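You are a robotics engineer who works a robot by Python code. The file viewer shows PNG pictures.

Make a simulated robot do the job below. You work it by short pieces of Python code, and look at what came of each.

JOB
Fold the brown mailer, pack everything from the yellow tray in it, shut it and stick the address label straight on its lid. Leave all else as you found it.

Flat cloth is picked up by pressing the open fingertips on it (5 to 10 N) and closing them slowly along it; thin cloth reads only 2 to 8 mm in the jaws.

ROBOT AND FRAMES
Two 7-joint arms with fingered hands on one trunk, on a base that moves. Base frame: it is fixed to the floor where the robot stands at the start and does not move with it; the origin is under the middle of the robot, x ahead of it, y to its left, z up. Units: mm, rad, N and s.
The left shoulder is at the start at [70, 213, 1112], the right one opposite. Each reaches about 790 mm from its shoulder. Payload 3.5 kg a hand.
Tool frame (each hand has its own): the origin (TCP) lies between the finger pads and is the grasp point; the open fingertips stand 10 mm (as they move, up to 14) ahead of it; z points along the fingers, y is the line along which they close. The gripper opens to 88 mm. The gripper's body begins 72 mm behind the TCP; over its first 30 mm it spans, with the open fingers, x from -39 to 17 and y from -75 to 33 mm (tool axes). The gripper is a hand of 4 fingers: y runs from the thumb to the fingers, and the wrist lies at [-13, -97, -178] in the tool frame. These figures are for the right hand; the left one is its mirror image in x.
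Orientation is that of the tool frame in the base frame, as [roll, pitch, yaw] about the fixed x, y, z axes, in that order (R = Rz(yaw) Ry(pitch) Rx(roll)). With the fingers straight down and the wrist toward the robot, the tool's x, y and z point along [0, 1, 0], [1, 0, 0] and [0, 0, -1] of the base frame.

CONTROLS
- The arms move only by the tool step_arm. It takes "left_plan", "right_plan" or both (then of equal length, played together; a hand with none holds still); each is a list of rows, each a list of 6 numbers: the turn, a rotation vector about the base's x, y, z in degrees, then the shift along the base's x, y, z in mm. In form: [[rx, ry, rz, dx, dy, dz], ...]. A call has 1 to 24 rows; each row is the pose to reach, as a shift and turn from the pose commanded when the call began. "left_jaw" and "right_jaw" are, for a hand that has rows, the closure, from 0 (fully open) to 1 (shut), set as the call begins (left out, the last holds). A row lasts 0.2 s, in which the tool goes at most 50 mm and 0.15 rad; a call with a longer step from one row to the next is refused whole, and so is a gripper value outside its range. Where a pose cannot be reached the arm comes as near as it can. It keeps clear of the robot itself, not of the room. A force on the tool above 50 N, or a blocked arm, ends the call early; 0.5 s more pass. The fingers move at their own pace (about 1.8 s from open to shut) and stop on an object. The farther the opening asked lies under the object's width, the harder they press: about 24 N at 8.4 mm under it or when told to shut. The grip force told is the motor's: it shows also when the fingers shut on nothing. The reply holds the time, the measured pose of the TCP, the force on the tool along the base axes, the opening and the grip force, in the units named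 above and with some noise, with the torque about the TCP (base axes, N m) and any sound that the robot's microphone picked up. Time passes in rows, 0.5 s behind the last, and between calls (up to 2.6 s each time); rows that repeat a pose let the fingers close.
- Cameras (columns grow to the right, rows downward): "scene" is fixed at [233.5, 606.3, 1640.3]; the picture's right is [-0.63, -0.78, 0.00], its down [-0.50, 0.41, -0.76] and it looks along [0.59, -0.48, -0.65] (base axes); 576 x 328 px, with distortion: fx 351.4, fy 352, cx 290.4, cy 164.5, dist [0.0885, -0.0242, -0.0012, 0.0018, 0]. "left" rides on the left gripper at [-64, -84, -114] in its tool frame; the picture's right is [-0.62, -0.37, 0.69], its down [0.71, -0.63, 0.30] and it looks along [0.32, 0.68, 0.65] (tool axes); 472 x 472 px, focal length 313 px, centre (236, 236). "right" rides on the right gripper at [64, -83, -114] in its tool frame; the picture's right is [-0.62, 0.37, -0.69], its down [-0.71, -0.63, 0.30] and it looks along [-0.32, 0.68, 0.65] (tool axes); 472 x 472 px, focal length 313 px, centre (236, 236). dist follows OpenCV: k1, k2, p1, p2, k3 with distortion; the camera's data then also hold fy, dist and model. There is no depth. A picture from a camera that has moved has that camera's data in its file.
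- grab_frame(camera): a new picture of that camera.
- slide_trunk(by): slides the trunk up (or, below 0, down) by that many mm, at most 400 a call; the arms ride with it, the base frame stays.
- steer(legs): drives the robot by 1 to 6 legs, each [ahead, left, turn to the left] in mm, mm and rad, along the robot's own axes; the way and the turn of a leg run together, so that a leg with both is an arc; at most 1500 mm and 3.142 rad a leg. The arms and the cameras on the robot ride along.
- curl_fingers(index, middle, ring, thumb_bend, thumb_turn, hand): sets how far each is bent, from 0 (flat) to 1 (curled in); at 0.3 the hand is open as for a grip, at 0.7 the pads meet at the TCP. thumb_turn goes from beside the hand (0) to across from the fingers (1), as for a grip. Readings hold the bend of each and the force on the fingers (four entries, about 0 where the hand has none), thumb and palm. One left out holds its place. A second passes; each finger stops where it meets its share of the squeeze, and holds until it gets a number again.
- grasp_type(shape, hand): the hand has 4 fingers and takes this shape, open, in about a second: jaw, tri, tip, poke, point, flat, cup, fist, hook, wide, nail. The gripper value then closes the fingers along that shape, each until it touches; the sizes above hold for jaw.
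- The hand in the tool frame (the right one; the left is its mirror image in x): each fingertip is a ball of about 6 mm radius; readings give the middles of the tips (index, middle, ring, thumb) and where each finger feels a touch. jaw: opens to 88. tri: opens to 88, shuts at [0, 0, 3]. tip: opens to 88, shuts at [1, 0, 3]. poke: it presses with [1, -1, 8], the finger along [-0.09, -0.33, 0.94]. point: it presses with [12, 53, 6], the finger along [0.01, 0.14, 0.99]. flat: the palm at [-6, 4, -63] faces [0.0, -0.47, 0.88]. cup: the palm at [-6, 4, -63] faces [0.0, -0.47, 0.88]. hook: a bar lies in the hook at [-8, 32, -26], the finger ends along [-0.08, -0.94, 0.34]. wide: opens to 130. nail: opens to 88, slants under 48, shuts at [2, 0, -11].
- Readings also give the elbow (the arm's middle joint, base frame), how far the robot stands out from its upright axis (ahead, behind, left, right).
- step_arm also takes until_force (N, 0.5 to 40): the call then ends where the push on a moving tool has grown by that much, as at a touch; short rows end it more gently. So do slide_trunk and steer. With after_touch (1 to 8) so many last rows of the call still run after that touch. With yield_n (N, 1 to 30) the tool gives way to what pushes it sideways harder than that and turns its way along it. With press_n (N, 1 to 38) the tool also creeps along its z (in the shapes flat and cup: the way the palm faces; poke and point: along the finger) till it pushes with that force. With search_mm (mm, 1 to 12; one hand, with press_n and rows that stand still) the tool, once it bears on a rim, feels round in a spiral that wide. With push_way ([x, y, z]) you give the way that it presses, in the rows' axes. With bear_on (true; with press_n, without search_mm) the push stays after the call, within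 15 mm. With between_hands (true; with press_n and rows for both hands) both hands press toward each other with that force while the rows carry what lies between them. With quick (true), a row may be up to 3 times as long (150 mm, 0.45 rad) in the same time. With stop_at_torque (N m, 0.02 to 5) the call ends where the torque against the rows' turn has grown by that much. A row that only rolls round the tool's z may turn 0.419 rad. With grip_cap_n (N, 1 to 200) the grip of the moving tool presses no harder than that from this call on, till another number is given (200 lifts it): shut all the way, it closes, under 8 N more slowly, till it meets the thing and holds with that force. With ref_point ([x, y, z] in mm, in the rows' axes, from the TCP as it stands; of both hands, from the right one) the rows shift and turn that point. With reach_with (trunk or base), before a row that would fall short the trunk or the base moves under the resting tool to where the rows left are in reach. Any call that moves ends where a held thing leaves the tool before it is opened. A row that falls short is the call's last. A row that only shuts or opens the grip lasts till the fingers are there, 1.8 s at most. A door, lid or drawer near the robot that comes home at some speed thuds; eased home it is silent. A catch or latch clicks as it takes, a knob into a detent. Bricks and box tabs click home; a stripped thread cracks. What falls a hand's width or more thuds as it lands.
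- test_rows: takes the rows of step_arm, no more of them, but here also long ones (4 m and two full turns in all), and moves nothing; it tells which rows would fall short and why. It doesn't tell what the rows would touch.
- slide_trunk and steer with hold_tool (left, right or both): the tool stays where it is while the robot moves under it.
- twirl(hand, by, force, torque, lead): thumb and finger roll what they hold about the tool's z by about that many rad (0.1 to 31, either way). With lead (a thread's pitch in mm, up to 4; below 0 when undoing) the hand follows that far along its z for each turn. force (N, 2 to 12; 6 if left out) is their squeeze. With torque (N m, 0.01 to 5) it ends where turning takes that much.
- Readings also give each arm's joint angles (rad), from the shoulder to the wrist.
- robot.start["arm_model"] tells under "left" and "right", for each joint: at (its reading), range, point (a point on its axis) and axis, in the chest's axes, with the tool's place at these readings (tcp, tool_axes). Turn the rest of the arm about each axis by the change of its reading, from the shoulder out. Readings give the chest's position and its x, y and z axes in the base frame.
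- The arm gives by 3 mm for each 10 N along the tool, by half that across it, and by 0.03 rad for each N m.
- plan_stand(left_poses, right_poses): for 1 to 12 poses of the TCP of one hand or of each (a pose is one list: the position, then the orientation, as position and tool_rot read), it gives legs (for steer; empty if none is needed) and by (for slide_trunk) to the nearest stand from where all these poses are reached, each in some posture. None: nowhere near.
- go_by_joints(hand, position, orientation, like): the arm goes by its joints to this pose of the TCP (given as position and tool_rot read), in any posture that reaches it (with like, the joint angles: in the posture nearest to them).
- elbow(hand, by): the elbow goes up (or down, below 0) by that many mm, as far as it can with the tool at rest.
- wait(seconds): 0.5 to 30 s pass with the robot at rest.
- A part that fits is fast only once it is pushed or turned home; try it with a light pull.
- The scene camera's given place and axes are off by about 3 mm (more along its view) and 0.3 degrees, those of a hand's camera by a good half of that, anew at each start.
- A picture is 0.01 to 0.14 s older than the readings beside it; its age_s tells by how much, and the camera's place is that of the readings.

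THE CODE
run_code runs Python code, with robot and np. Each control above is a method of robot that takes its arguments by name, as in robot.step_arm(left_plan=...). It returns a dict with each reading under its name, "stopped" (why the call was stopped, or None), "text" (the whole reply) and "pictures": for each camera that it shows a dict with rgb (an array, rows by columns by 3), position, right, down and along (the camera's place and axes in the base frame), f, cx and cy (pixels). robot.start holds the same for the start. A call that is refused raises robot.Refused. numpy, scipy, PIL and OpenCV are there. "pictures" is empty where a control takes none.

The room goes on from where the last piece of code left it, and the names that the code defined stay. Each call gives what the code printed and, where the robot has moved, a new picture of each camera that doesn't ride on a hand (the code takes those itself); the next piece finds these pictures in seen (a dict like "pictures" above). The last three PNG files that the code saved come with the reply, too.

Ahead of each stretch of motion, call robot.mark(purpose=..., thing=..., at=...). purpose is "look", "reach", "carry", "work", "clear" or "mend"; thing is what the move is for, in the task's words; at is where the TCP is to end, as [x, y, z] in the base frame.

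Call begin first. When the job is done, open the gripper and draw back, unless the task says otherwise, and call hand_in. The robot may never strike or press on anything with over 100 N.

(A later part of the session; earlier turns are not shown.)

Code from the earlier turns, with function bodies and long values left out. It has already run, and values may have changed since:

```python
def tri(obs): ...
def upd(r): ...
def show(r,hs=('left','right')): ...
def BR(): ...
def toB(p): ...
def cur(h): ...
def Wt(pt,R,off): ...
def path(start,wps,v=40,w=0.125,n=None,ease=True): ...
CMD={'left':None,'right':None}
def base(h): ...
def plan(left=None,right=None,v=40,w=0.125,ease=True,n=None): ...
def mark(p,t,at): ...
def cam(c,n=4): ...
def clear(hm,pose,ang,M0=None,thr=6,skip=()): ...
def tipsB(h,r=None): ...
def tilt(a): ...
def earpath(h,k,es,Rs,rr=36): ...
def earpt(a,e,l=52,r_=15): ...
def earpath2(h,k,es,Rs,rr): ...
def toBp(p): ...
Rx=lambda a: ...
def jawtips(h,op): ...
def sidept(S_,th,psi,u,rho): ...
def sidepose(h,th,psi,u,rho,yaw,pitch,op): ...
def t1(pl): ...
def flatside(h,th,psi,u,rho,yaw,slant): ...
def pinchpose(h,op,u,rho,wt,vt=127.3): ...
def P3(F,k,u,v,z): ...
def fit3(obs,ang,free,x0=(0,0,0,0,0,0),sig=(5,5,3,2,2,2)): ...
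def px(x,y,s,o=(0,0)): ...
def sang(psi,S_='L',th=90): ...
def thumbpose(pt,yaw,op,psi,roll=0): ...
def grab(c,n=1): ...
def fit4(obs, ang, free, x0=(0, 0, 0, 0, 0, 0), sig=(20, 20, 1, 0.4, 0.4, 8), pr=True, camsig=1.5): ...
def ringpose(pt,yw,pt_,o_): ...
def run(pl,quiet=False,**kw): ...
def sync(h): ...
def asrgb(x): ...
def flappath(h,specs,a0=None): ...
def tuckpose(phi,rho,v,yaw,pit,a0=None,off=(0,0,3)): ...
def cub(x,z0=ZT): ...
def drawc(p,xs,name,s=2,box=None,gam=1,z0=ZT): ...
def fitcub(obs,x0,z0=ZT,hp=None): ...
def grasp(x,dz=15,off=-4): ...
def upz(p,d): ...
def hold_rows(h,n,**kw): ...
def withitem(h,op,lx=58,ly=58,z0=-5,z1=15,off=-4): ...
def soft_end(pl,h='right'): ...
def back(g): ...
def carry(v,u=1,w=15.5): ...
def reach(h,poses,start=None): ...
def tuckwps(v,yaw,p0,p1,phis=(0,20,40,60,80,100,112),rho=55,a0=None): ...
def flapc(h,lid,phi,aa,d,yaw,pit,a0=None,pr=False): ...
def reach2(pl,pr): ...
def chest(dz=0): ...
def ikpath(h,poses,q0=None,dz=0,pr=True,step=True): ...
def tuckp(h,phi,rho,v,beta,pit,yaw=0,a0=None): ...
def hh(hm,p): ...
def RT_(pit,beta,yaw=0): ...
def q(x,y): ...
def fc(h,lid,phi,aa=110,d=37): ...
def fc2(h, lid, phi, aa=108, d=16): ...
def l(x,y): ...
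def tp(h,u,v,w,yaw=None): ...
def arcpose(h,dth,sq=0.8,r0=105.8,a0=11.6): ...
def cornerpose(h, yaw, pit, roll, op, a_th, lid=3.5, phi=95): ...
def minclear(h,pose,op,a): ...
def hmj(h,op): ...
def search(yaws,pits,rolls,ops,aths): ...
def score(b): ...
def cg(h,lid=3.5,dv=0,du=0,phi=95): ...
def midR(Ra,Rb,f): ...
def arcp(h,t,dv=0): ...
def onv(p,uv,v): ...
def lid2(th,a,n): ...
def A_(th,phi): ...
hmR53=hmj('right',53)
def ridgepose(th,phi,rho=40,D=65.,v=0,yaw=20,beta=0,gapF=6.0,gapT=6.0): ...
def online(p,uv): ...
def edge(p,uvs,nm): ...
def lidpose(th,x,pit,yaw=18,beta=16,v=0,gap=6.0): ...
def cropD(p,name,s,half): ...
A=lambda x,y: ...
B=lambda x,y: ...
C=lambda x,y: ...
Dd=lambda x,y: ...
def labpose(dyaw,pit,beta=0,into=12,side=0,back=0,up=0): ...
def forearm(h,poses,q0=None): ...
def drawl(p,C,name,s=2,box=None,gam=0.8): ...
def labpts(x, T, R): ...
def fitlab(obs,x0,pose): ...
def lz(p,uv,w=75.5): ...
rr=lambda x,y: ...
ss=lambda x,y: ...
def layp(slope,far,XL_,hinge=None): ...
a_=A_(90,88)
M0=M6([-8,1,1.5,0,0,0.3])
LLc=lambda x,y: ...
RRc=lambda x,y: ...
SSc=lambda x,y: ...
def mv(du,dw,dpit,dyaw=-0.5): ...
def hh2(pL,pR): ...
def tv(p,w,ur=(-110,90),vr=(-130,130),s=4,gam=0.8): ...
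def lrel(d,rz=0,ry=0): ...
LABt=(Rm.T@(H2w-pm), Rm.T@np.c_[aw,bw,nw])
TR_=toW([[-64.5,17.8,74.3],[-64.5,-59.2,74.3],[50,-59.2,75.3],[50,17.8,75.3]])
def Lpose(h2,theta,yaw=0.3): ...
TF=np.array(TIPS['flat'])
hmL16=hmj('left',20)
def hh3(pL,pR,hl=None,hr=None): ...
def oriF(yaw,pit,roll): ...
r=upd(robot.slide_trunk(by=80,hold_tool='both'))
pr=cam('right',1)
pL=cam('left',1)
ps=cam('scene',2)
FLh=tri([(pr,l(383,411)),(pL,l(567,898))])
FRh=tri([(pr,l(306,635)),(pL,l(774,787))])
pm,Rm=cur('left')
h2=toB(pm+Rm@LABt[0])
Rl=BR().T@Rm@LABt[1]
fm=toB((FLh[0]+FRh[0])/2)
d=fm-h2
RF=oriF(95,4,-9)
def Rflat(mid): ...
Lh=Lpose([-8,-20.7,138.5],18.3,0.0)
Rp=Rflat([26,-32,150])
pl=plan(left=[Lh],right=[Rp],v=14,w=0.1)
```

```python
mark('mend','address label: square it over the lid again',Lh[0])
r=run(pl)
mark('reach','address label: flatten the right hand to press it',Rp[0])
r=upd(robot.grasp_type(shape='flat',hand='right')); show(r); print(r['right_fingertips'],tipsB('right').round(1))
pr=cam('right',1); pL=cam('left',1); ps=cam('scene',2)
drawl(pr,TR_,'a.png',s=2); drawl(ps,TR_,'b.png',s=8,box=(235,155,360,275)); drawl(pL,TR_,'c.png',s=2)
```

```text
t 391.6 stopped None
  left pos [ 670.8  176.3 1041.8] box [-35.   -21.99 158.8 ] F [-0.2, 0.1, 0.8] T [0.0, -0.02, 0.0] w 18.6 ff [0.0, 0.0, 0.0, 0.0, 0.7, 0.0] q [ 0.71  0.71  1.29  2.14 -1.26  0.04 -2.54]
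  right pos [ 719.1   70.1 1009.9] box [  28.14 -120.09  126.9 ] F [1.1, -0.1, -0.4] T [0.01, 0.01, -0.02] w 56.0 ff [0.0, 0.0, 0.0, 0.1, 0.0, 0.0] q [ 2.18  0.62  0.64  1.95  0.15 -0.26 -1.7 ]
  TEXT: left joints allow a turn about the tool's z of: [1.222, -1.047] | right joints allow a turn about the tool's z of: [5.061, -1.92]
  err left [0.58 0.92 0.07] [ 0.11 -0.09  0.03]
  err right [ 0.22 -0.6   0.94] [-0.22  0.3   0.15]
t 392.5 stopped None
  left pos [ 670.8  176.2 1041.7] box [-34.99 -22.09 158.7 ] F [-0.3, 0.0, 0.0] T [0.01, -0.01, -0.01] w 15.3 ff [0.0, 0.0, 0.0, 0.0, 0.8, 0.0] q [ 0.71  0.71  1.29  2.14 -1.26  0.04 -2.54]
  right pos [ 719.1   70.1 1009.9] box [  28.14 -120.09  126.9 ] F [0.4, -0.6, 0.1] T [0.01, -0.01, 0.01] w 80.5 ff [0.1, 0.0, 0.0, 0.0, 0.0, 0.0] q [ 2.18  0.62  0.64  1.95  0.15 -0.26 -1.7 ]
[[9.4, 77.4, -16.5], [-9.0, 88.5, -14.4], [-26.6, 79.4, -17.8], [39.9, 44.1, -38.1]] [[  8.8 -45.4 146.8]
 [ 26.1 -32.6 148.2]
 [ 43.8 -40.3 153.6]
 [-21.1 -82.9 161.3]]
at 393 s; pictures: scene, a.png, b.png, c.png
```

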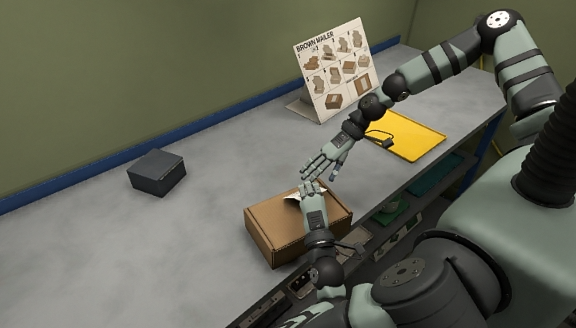

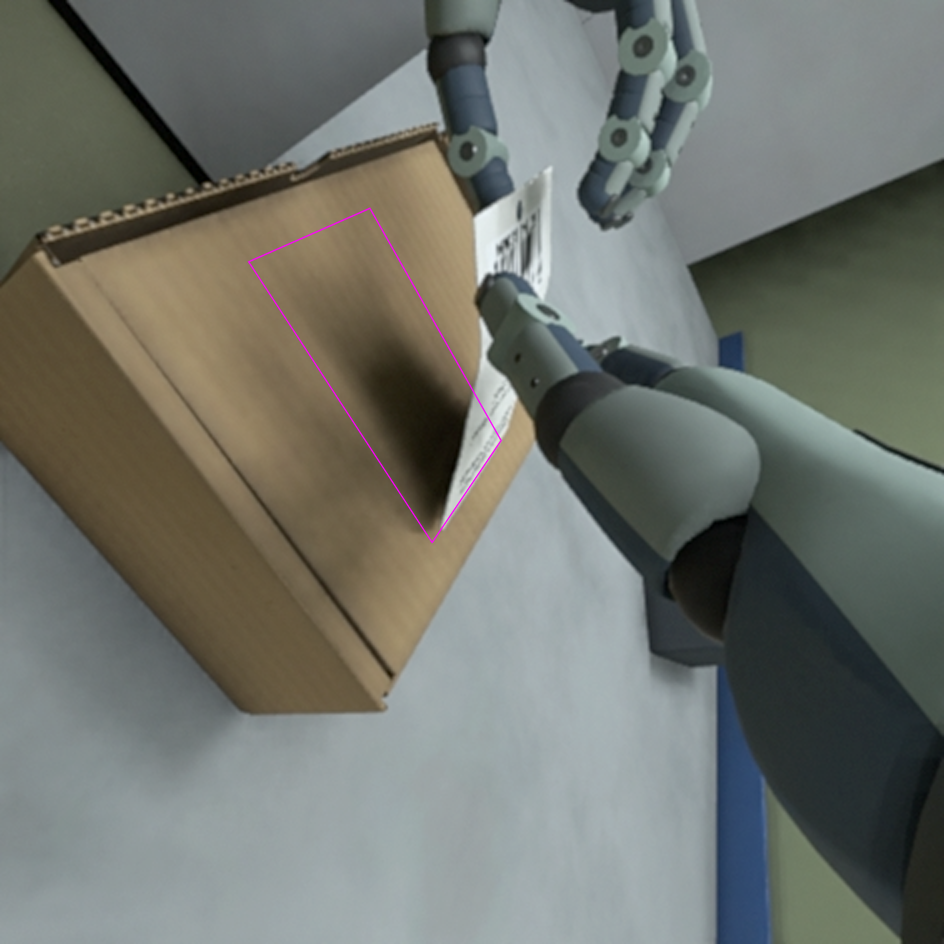

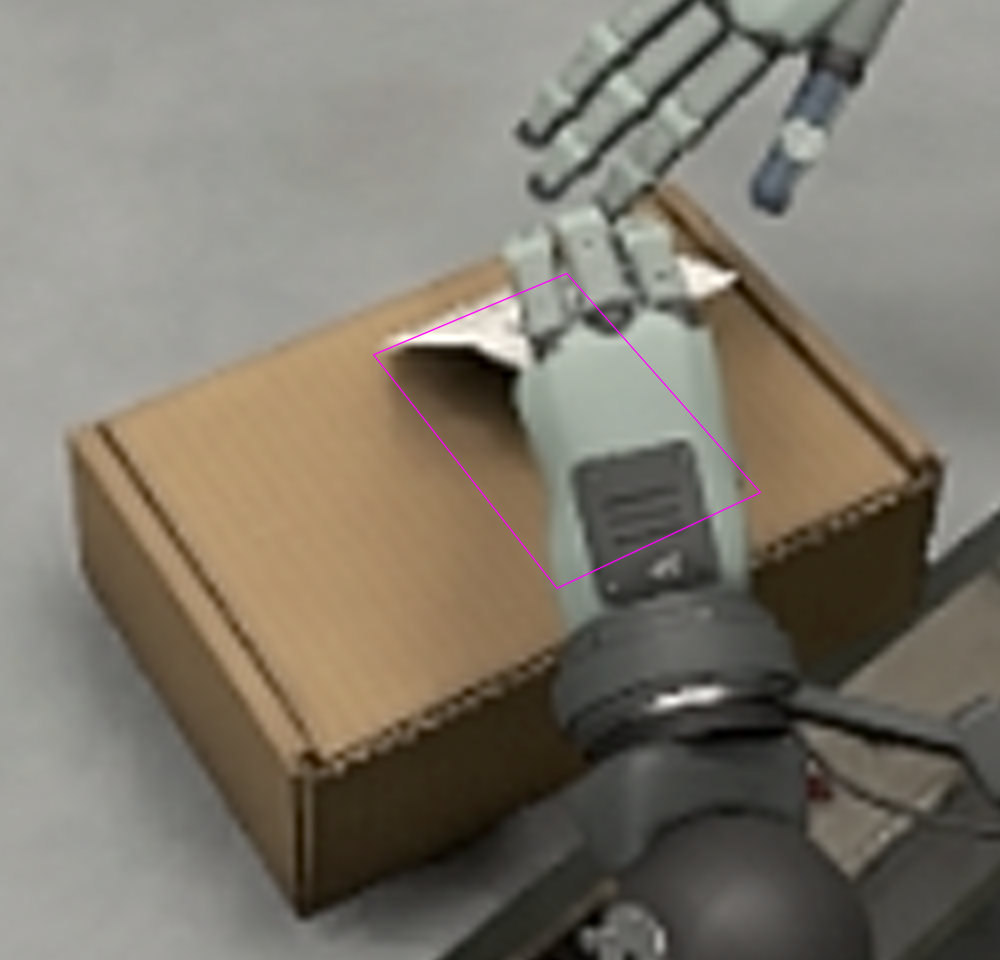

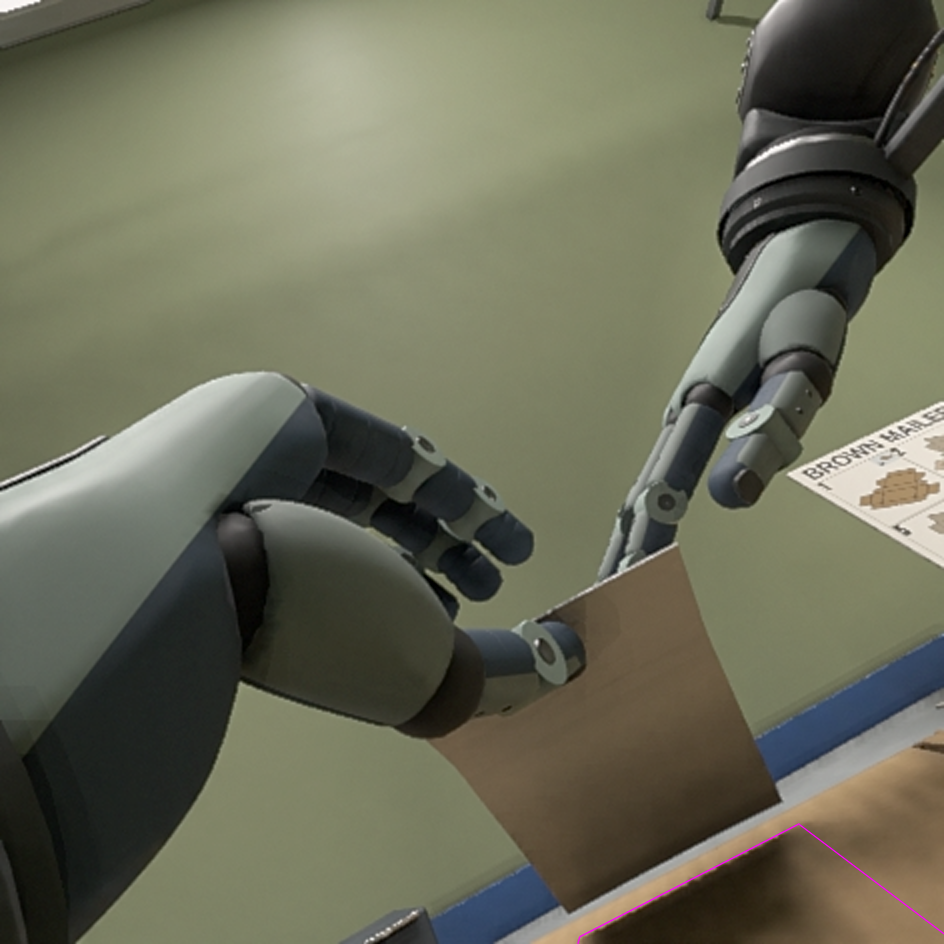

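```python
def arcpose(phi,th,L=76.2,dw=0): return Lpose([49.5-L*np.cos(np.radians(phi)),-20.7,75.8+L*np.sin(np.radians(phi))+dw],th,0.1)
wl=[arcpose(42,19.5),arcpose(33,24),arcpose(24,31),arcpose(15,39),arcpose(7,45.5),arcpose(0.3,50)]
Rp2=Rflat([25,-17,96])
pl=plan(left=wl,right=[Rflat([25.5,-24,132]),Rp2],v=9,w=0.065)
print(t1(pl),[hh3(a,b) for a,b in zip(pl['left'],pl['right'])])
print([clear(hmL16,a,a_,M0,thr=11) for a in pl['left']])
if t1(pl)[1].startswith('every'):
    mark('carry','address label onto the lid',pl['left'][-1][0])
    r=run(pl)
    print(r['right_fingertips'],tipsB('right').round(1),tipsB('left').round(1))
    pr=cam('right',1); pL=cam('left',1); ps=cam('scene',4)
    drawl(pr,TR_,'a.png',s=2); drawl(ps,TR_,'b.png',s=8,box=(235,155,360,275)); drawl(pL,TR_,'c.png',s=2)
```

```text
(11, 'every row is in reach') ['30 middle-index', '26 middle-index', '28 middle-index', '28 middle-index', '28 middle-index', '28 middle-index', '27 middle-index', '26 middle-index', '25 middle-index', '23 middle-index', '21 middle-index']
[[], [], [], [], [], [], [], [], [], [], []]
t 395.2 stopped None
  left pos [665.8 176.6 990.9] box [-39.99 -22.41 107.9 ] F [-0.2, 0.3, -0.1] T [0.0, -0.02, -0.01] w 19.2 ff [0.0, 0.0, 0.0, 0.0, 0.7, 0.0] q [ 0.83  0.8   1.31  2.32 -1.01  0.65 -2.31]
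  right pos [719.9  84.2 956.9] box [  26.9  -106.02   73.9 ] F [-0.7, 0.4, -0.2] T [0.0, -0.01, -0.03] w 80.5 ff [0.0, 0.0, 0.0, 0.0, 0.0, 0.0] q [ 2.02  0.55  0.63  1.88  0.08 -0.17 -1.74]
  TEXT: left joints allow a turn about the tool's z of: [2.967, -0.698] | right joints allow a turn about the tool's z of: [5.061, -1.92]
  err left [-0.46  0.52 -0.01] [ 0.02  0.02 -0.04]
  err right [-0.03 -1.54  1.94] [-0.22  0.3   0.15]
[[10.0, 79.6, -20.7], [-8.9, 89.0, -15.6], [-27.5, 82.4, -20.5], [33.7, 47.1, -39.3]] [[  6.1 -29.5  98. ]
 [ 24.5 -18.1  96.4]
 [ 42.8 -23.4 103.6]
 [-16.7 -65.4 110.6]] [[-28.9 -27.8 116.8]
 [-25.2 -13.6 110.1]
 [-24.3  -0.6 109. ]
 [-52.7 -23.5  95.7]]
at 395 s; pictures: scene, a.png, b.png, c.png
```

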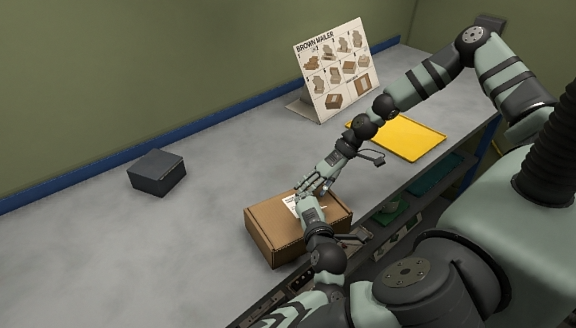

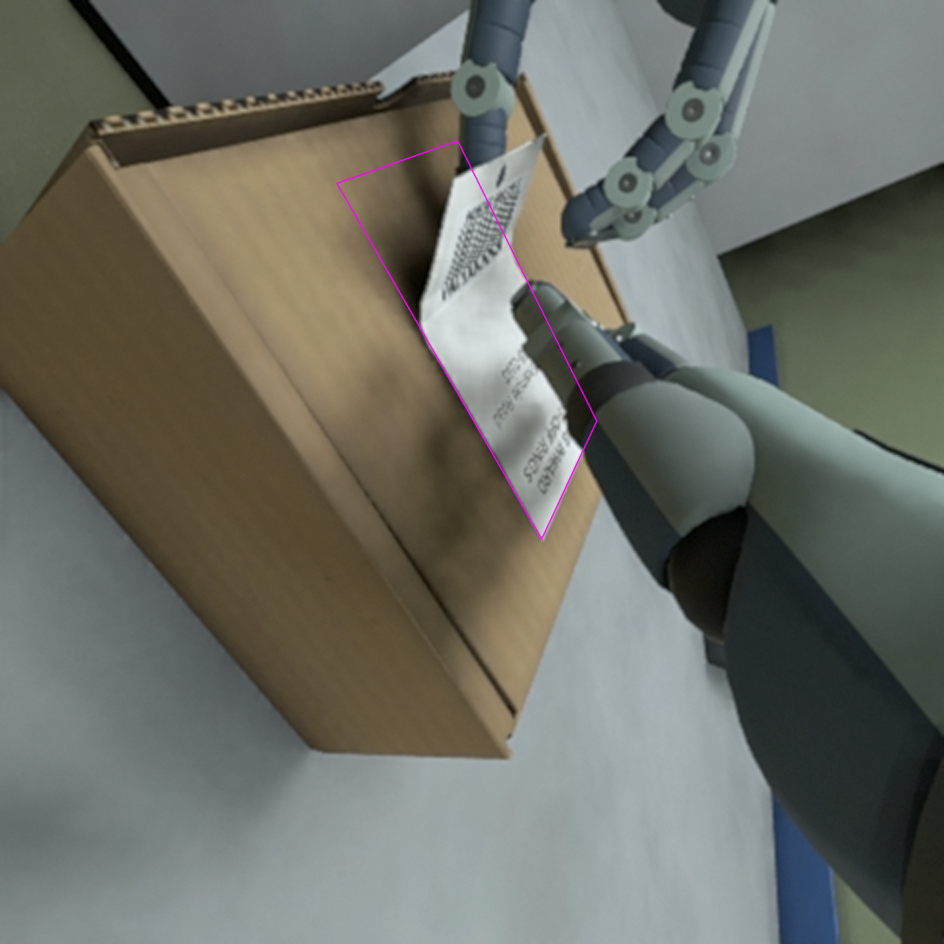

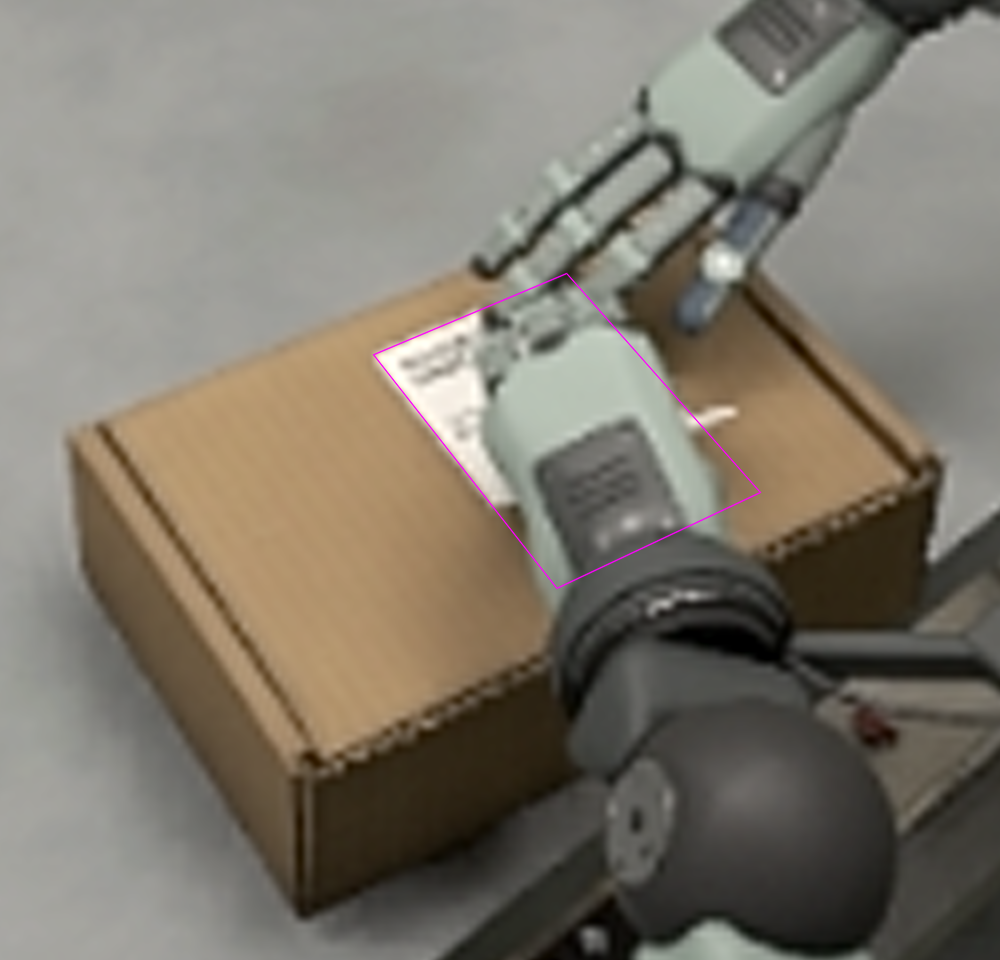

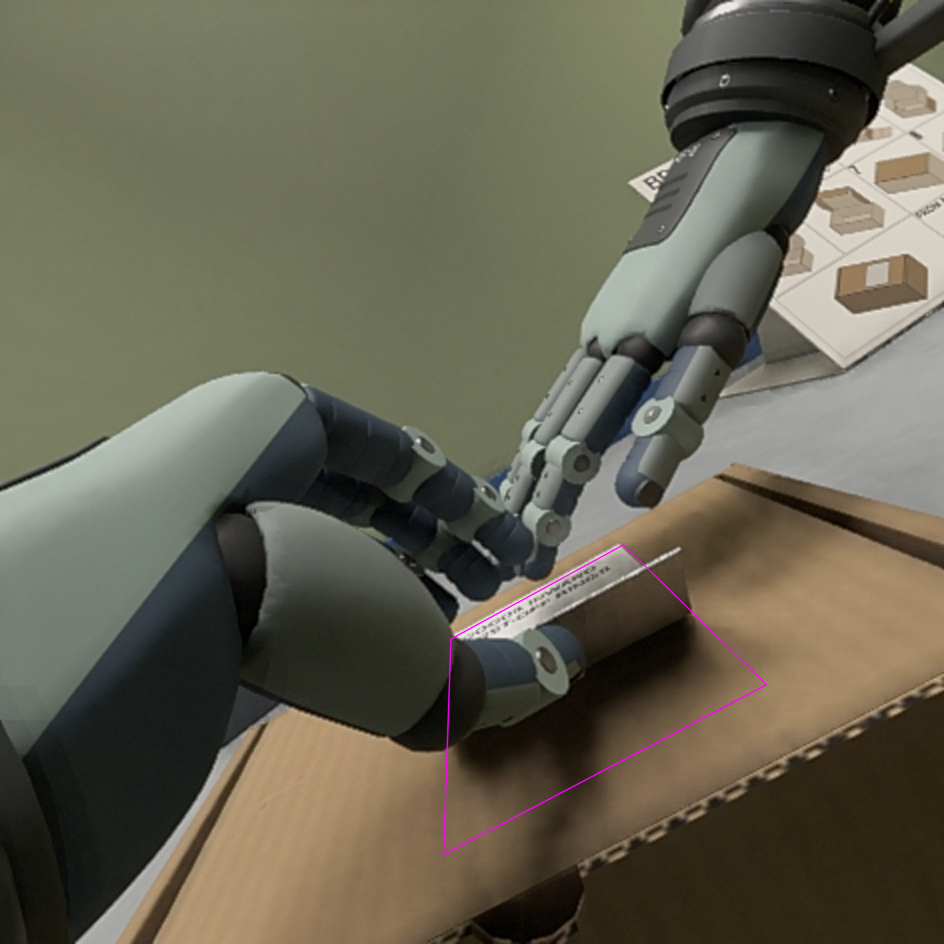

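```python
pR,RR=base('right'); dU=BR()@np.array([-3.0,0,0])
mark('work','press the address label onto the lid',cur('right')[0]+dU+[0,0,-17])
r=run({'right':[(pR+dU*f+np.array([0,0,-d]),RR) for f,d in ((0.4,4.5),(0.8,10),(1,13.5),(1,15))]},until_force=4)
print(tipsB('right').round(1))
r=upd(robot.step_arm(right_plan=[[0]*6]*8,press_n=12,push_way=[0,0,-1],bear_on=True)); CMD['right']=None; show(r)
print(r['right_touch'],r['right_fingertips'],tipsB('right').round(1))
pr=cam('right',1); pL=cam('left',1); ps=cam('scene',4)
drawl(pr,TR_,'a.png',s=2); drawl(ps,TR_,'b.png',s=8,box=(235,155,360,275)); drawl(pL,TR_,'c.png',s=2)
```

```text
t 396.5 stopped None
  left pos [665.9 176.8 990.9] box [-39.92 -22.2  107.9 ] F [0.4, -0.4, -1.1] T [-0.02, 0.01, -0.01] w 17.1 ff [0.0, 0.0, 0.1, 0.0, 0.5, 0.0] q [ 0.83  0.8   1.31  2.32 -1.01  0.65 -2.31]
  right pos [718.2  84.8 940.2] box [  25.13 -105.67   57.2 ] F [0.1, 0.5, 0.4] T [-0.01, 0.0, 0.0] w 80.5 ff [0.0, 0.1, 0.1, 0.0, 0.1, 0.0] q [ 1.97  0.56  0.64  1.87  0.07 -0.14 -1.77]
  TEXT: right joints allow a turn about the tool's z of: [1.222, -1.92]
  err right [ 1.21 -1.19  0.24] [-0.22  0.3   0.15]
[[  4.3 -29.2  81.3]
 [ 22.7 -17.7  79.7]
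 [ 41.  -23.   86.9]
 [-18.4 -65.   93.9]]
t 398.7 stopped None
  left pos [665.  176.8 991.3] box [-40.81 -22.33 108.3 ] F [0.7, 0.4, -0.8] T [0.0, 0.0, 0.01] w 17.2 ff [0.0, 0.0, 0.1, 0.0, 0.2, 0.0] q [ 0.83  0.8   1.31  2.32 -1.    0.65 -2.3 ]
  right pos [719.9  87.1 932.1] box [  26.48 -103.15   49.1 ] F [-0.8, -2.7, 10.5] T [1.01, -0.06, 0.01] w 80.5 ff [3.7, 7.4, 0.0, 0.0, 0.0, 0.0] q [ 1.93  0.56  0.64  1.85  0.03 -0.14 -1.8 ]
  TEXT: right joints allow a turn about the tool's z of: [1.222, -1.92]
[[10.9, 82.0, -19.5], [-8.8, 90.8, -16.9], None, None] [[9.9, 81.7, -22.4], [-8.0, 91.4, -18.9], [-27.5, 82.4, -20.5], [33.7, 47.1, -39.3]] [[  5.4 -25.7  77.9]
 [ 22.5 -14.2  78.3]
 [ 42.4 -21.7  82. ]
 [-17.1 -63.9  87.2]]
at 399 s; pictures: scene, a.png, b.png, c.png
```

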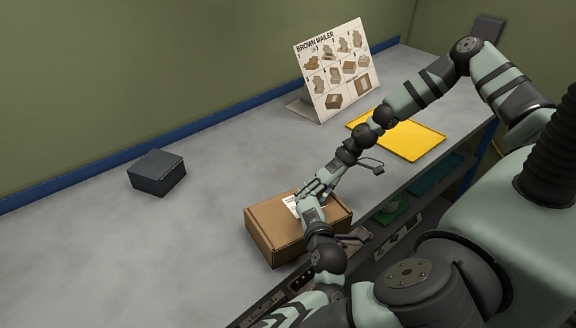

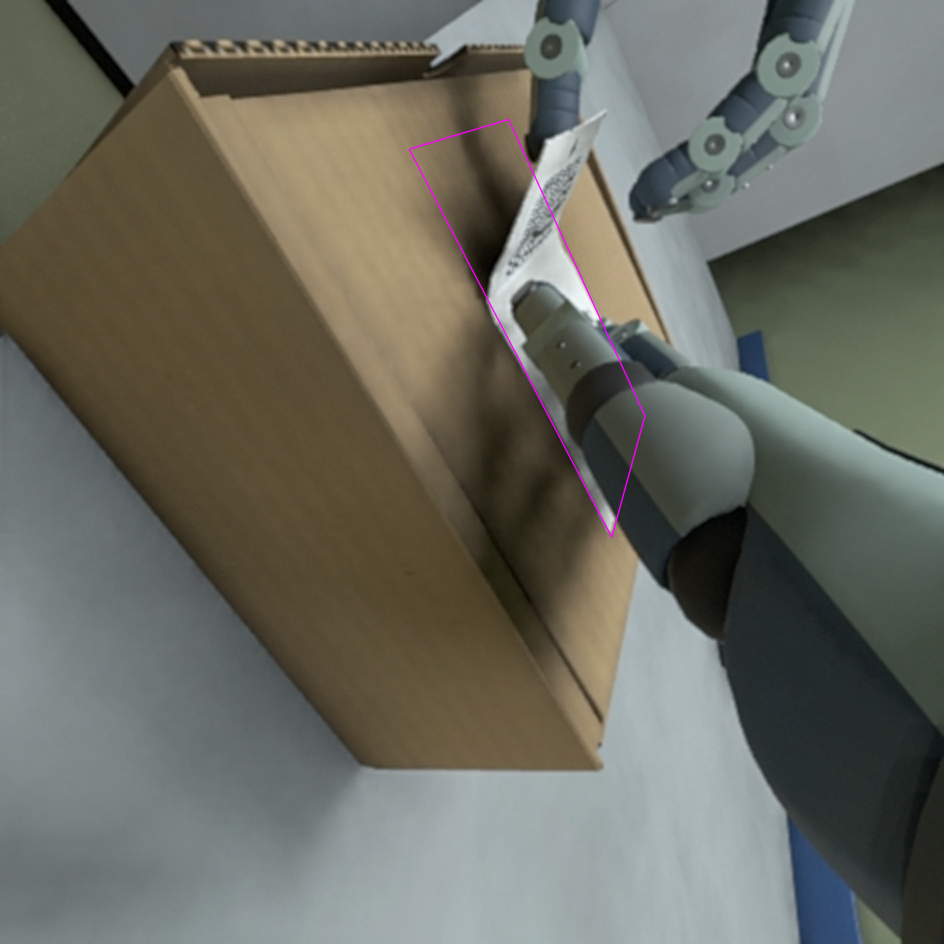

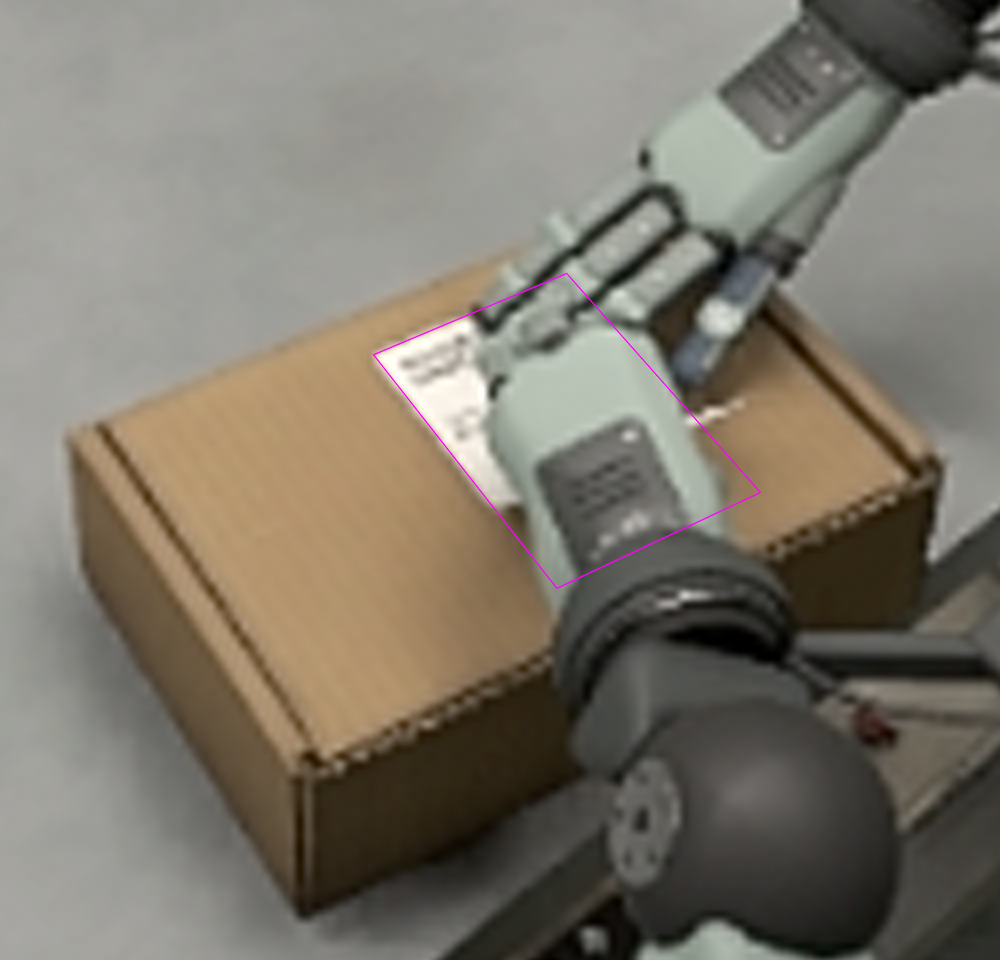

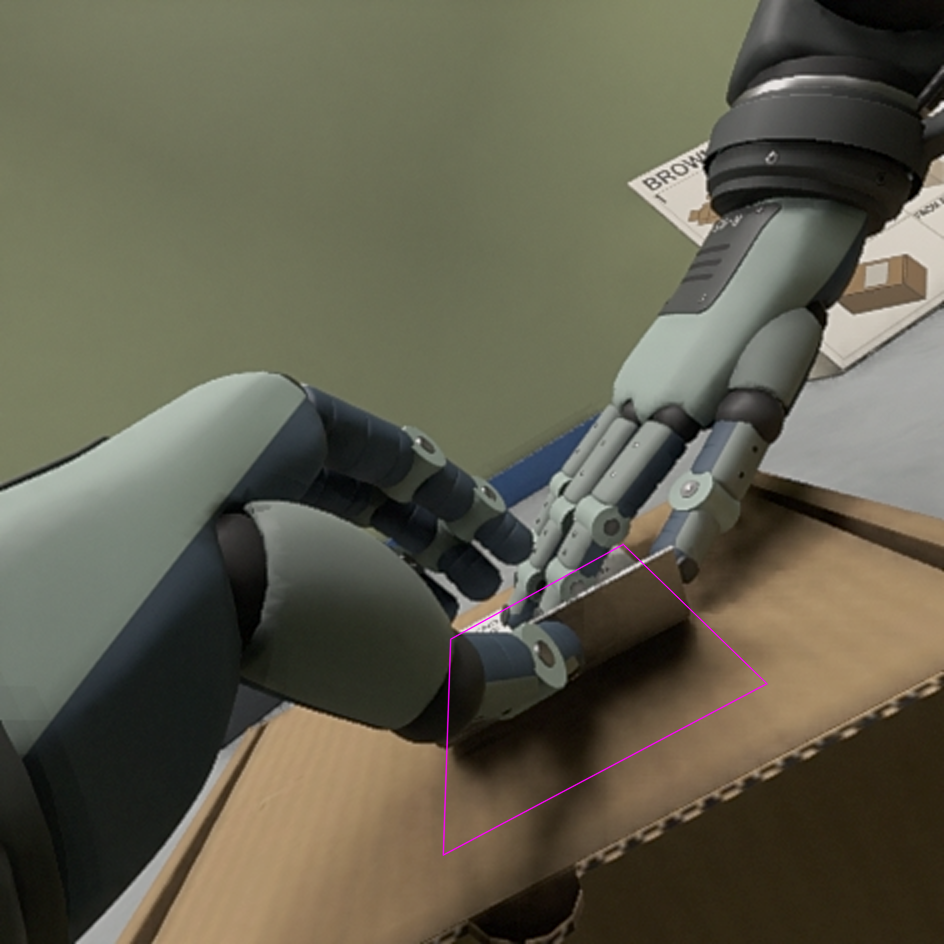

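```python
pL0,RL0=base('left')
rowsL=[(pL0+BR()@np.array([-d,0,dw]),RL0) for d,dw in ((2,-0.5),(5,-1),(9,-1),(13,-0.5),(18,0),(23,1),(27,2))]
print(t1({'left':rowsL}))
mark('clear','peel the thumb off the address label',rowsL[-1][0])
r=run({'left':rowsL},until_force=7,left_jaw=0.74)
print(r['text'])
pr=cam('right',2); pL=cam('left',2); ps=cam('scene',4)
drawl(pr,TR_,'a.png',s=2); drawl(ps,TR_,'b.png',s=8,box=(235,155,360,275)); drawl(pL,TR_,'c.png',s=2)
```

```text
(7, 'every row is in reach')
t 401.4 stopped None
  left pos [640.1 181.3 993.1] box [-66.1  -21.48 110.1 ] F [0.0, 0.1, -0.5] T [0.02, 0.02, -0.01] w 22.7 ff [0.1, 0.1, 0.1, 0.1, 0.1, 0.0] q [ 0.75  0.81  1.28  2.4  -1.11  0.62 -2.45]
  right pos [718.9  88.9 935.7] box [  25.23 -101.51   52.7 ] F [-1.2, 0.6, 12.9] T [1.08, -0.05, 0.05] w 80.5 ff [4.7, 8.3, 0.0, 0.0, 0.0, 0.1] q [ 1.93  0.56  0.64  1.85  0.02 -0.14 -1.8 ]
  TEXT: left joints allow a turn about the tool's z of: [2.793, -0.349]
  err left [0.43 1.45 0.19] [ 0.09  0.05 -0.06]
clock: 401.4
left_position: [640.1, 181.3, 993.1]
left_tool_rot: [2.391, 0.361, 1.168]
left_ft_force: [0.0, 0.1, -0.5]
left_wrist_torque: [0.02, 0.02, -0.01]
left_gripper_width: 22.7
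left_grasp_force: 0.1
left_shape: jaw
left_bend: [0.6, 0.6, 0.59, 0.6, 1.0]
left_finger forces: [0.1, 0.1, 0.1, 0.1, 0.1, 0.0]
left_fingertips: [[-5.6, 17.4, 2.8], [9.5, 17.5, 3.7], [23.6, 18.4, -0.3], [0.9, -17.9, 3.7]]
left_joint angles: [0.754, 0.806, 1.285, 2.398, -1.112, 0.618, -2.45]
left_elbow: [432.1, 546.1, 1066.9]
right_position: [718.9, 88.9, 935.7]
right_tool_rot: [3.033, 0.16, 3.083]
right_ft_force: [-1.2, 0.6, 12.9]
right_still pressing with: 12
right_wrist_torque: [1.08, -0.05, 0.05]
right_gripper_width: 80.5
right_grasp_force: 0.2
right_shape: flat
right_bend: [0.01, 0.0, 0.0, 0.7, 0.0]
right_finger forces: [4.7, 8.3, 0.0, 0.0, 0.0, 0.1]
right_fingertips: [[9.9, 79.3, -20.2], [-9.7, 89.3, -16.6], [-27.5, 82.4, -20.5], [33.7, 47.1, -39.3]]
right_touch: [[9.7, 80.0, -15.5], [-7.5, 88.5, -11.8], -, -]
right_joint angles: [1.93, 0.565, 0.644, 1.854, 0.024, -0.143, -1.796]
right_elbow: [580.4, -206.4, 1304.3]
left joints allow a turn about the tool's z of: [2.793, -0.349]
trunk travel left (down, up): [-798.0, 42.0]
robot x, y, heading: [241.9, 130.5, 0.064]
stands out: [514.0, 265.0, 475.0, 432.0]
chest position: [241.6, 126.3, 1234.1]
chest axes: [[0.998, 0.0632, -0.0012], [-0.0632, 0.998, -0.0001], [0.0012, 0.0002, 1.0]]
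at 401 s; pictures: scene, a.png, b.png, c.png
```

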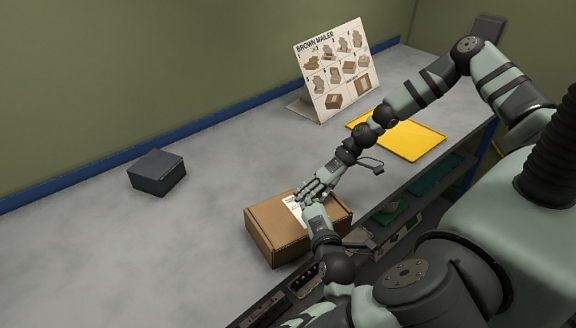

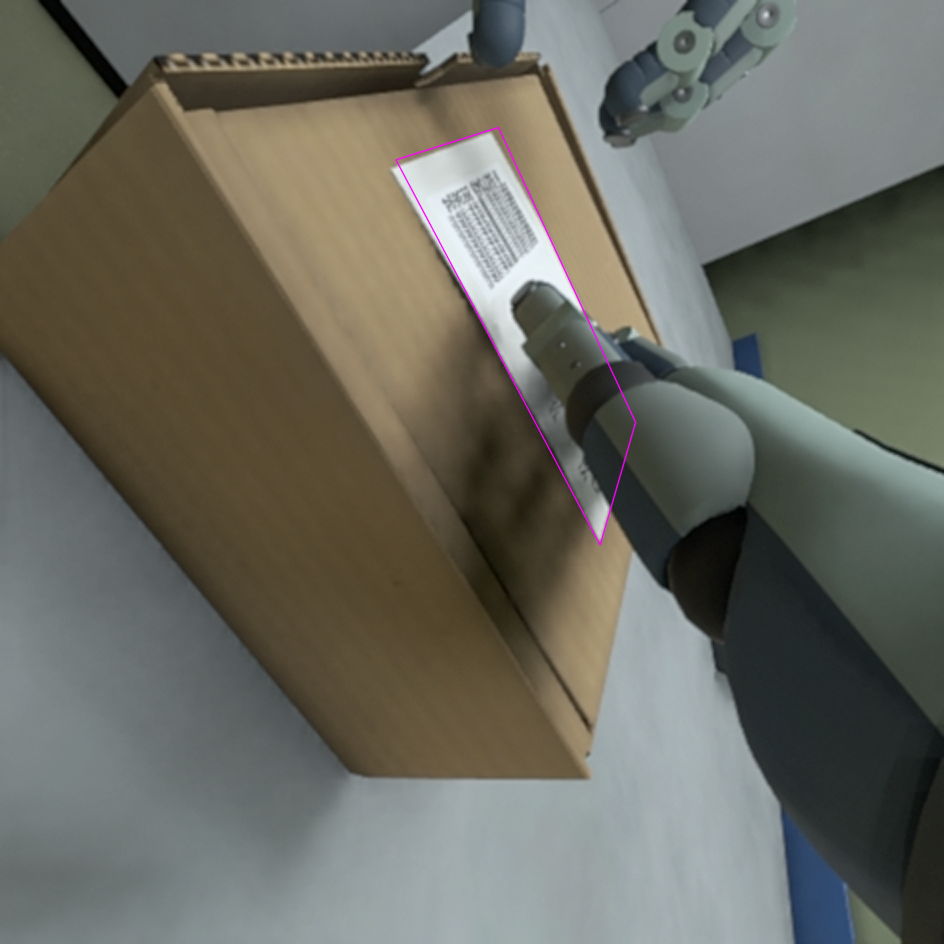

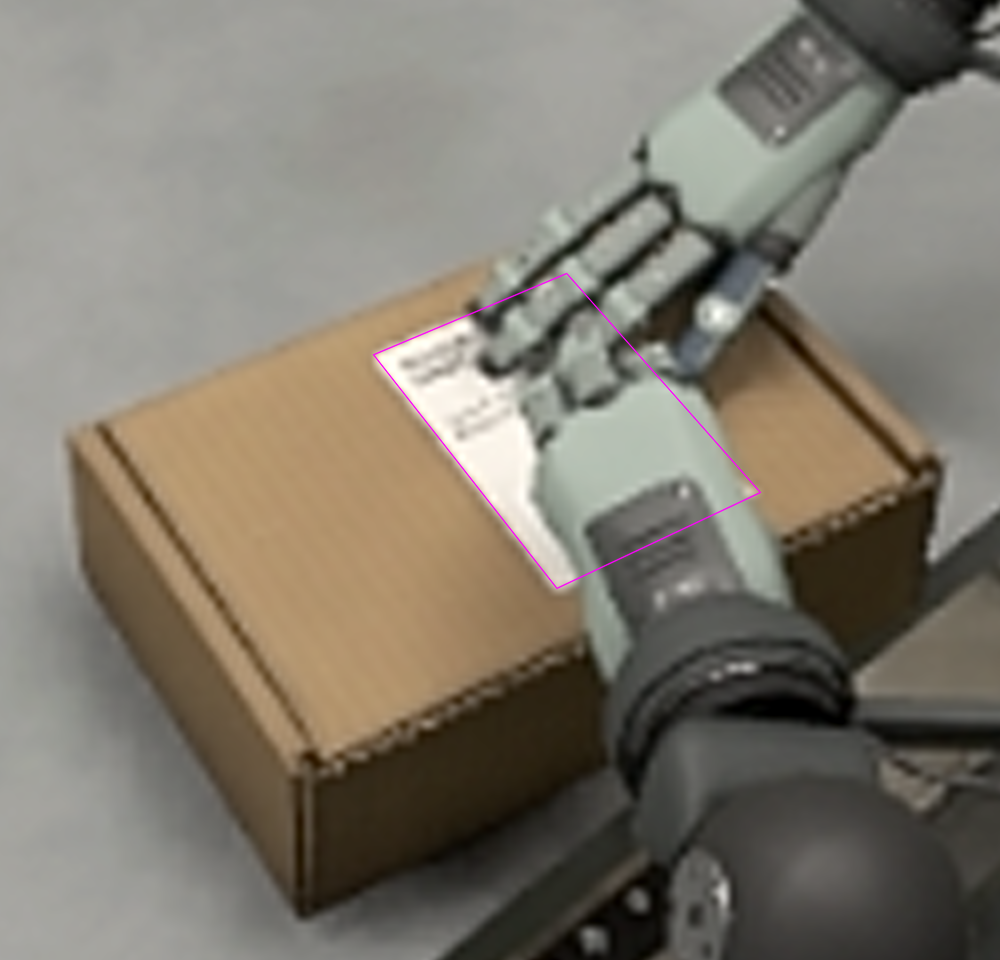

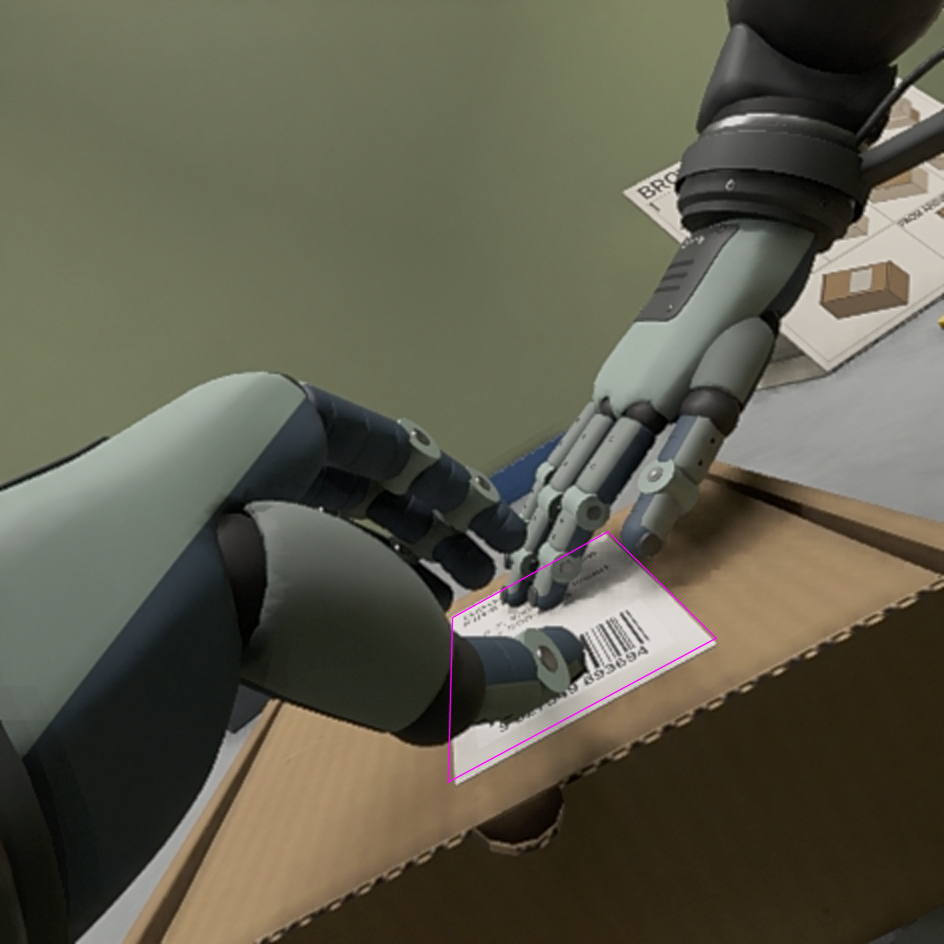

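```python
pLw,RLw=base('left'); pLb=toB(pLw); RLb=BR().T@RLw
wps=[lrel([-8,14,14],-3),lrel([-10,60,42],-11),lrel([-6,140,70],-17),lrel([-5,235,90],-18)]
ikpath('left',wps)
plL=path(base('left'),wps,v=38,ease=True); n=len(plL)
print(n,t1({'left':plL}))
hmL88=hmj('left',88)
print([clear(hmj('left',min(88,23+10*(i+1))),p,a_,M0,thr=12) for i,p in enumerate(plL)])
try:
    sync('right'); print(toB(CMD['right'][0]))
except Exception as e: print(e)
print(toB(cur('right')[0]), tipsB('right').round(1), toB(Rflat([22,-17,81])[0]))
```

```text
[-75.  -9. 124.] [ 0.83  0.94  1.28  2.45 -0.96  0.59 -2.31] err 0.0 margin 0.06 elbow [ 420.  573. 1096.]
[-77.  37. 152.] [ 1.13  1.27  1.23  2.46 -0.52  0.37 -1.85] err 0.0 margin 0.06 elbow [ 376.  623. 1177.]
[-73. 117. 180.] [ 1.36  1.54  1.28  2.31 -0.19 -0.06 -1.56] err 0.0 margin 0.20 elbow [ 310.  639. 1219.]
[-72. 212. 200.] [ 1.46  1.67  1.33  2.08 -0.06 -0.42 -1.45] err 0.0 margin 0.44 elbow [ 274.  639. 1228.]
8 (8, 'every row is in reach')
[[], [], [], [], [], [], [], []]
sync right meas-cmd [1.1 4.2 9.6]
[  24.13 -105.76   43.07]
[  25.23 -101.51   52.7 ] [[  4.3 -26.4  79.4]
 [ 23.1 -14.4  80.1]
 [ 40.7 -20.2  86. ]
 [-18.6 -62.6  90.9]] [  23.92 -104.48   56.96]
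at 401 s; pictures: scene
```

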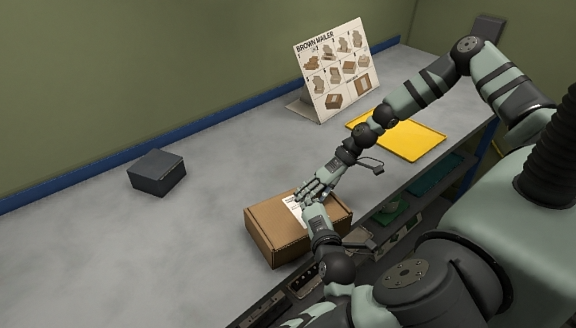

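```python
pR,RR=CMD['right']
Rw=[(pR+np.array([0,0,17]),RR),Rflat([16,-16.5,91]),Rflat([2,-17,92]),Rflat([-6,-17.5,87]),Rflat([-6.5,-17.5,80.5])]
plR=path(base('right'),Rw,n=8,ease=True)
print([toB(p+R@TF[1]).round(0).tolist() for p,R in plR],[hh3(a,b,hl=hmj('left',min(88,23+10*(i+1)))) for i,(a,b) in enumerate(zip(plL,plR))])
pl={'left':plL,'right':plR}; print(t1(pl))
```

```text
[[22.0, -18.0, 72.0], [22.0, -18.0, 80.0], [21.0, -18.0, 88.0], [14.0, -16.0, 91.0], [6.0, -17.0, 92.0], [-2.0, -17.0, 91.0], [-6.0, -18.0, 84.0], [-6.0, -17.0, 80.0]] ['66 index-thumb', '91 middle-index', '114 index-index', '138 index-index', '166 index-middle', '199 index-middle', '235 index-middle', '252 index-middle']
(8, 'every row is in reach')
at 401 s; pictures: scene
```

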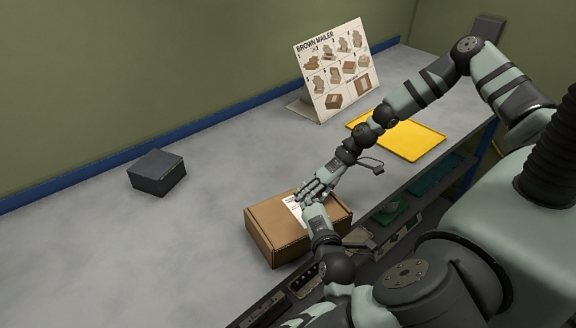

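```python
mark('work','press the address label onto the lid',plR[-1][0])
r=run(pl,left_jaw=0.0)
print(tipsB('right').round(1))
if r['stopped'] is None and tipsB('right')[1,2]<86:
    r=upd(robot.step_arm(right_plan=[[0]*6]*8,press_n=13,push_way=[0,0,-1],bear_on=True)); CMD['right']=None; show(r)
    print(tipsB('right').round(1))
pr=cam('right',2); pL=cam('left',2); ps=cam('scene',4)
drawl(pr,TR_,'a.png',s=2); drawl(ps,TR_,'b.png',s=8,box=(235,155,360,275)); drawl(pL,TR_,'c.png',s=2)
```

```text
t 404.1 stopped None
  left pos [ 670.3  414.8 1081.5] box [-69.98 213.94 198.5 ] F [0.4, 0.7, 1.2] T [-0.04, -0.01, 0.0] w 82.9 ff [0.0, 0.0, 0.0, 0.0, 0.1, 0.0] q [ 1.42  1.67  1.36  2.09 -0.08 -0.41 -1.46]
  right pos [689.7  89.8 941.3] box [  -3.8  -104.85   58.3 ] F [0.2, -0.1, 0.2] T [0.03, -0.02, -0.02] w 80.5 ff [0.1, 0.0, 0.0, 0.0, 0.1, 0.0] q [ 1.99  0.56  0.63  1.98  0.07 -0.06 -1.76]
  TEXT: left joints allow a turn about the tool's z of: [1.396, -4.887] | right joints allow a turn about the tool's z of: [1.047, -1.92]
  err left [ 1.55  1.87 -1.41] [-0.13  0.01  0.01]
  err right [0.78 0.14 1.84] [-0.22  0.3   0.03]
[[-24.2 -26.4  81.6]
 [ -5.4 -16.6  81.9]
 [ 12.2 -22.2  88. ]
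 [-47.3 -64.1  95. ]]
t 406.1 stopped None
  left pos [ 669.   412.5 1082.6] box [-70.93 211.47 199.6 ] F [0.2, 0.4, 0.2] T [-0.02, -0.01, -0.02] w 82.9 ff [0.0, 0.1, 0.0, 0.0, 0.1, 0.1] q [ 1.42  1.67  1.36  2.08 -0.08 -0.41 -1.46]
  right pos [690.5  91.8 930. ] box [  -3.29 -102.75   47.  ] F [-0.6, -3.3, 12.2] T [1.19, -0.04, 0.05] w 0.2 ff [6.0, 6.3, 0.1, 0.0, 0.0, 0.0] q [ 1.94  0.58  0.62  1.96  0.01 -0.05 -1.8 ]
  TEXT: right joints allow a turn about the tool's z of: [1.047, -1.92]
[[-25.1 -25.   76.3]
 [ -6.  -14.3  76. ]
 [ 12.5 -21.4  80.1]
 [-46.9 -63.7  85.4]]
at 406 s; pictures: scene, a.png, b.png, c.png
```

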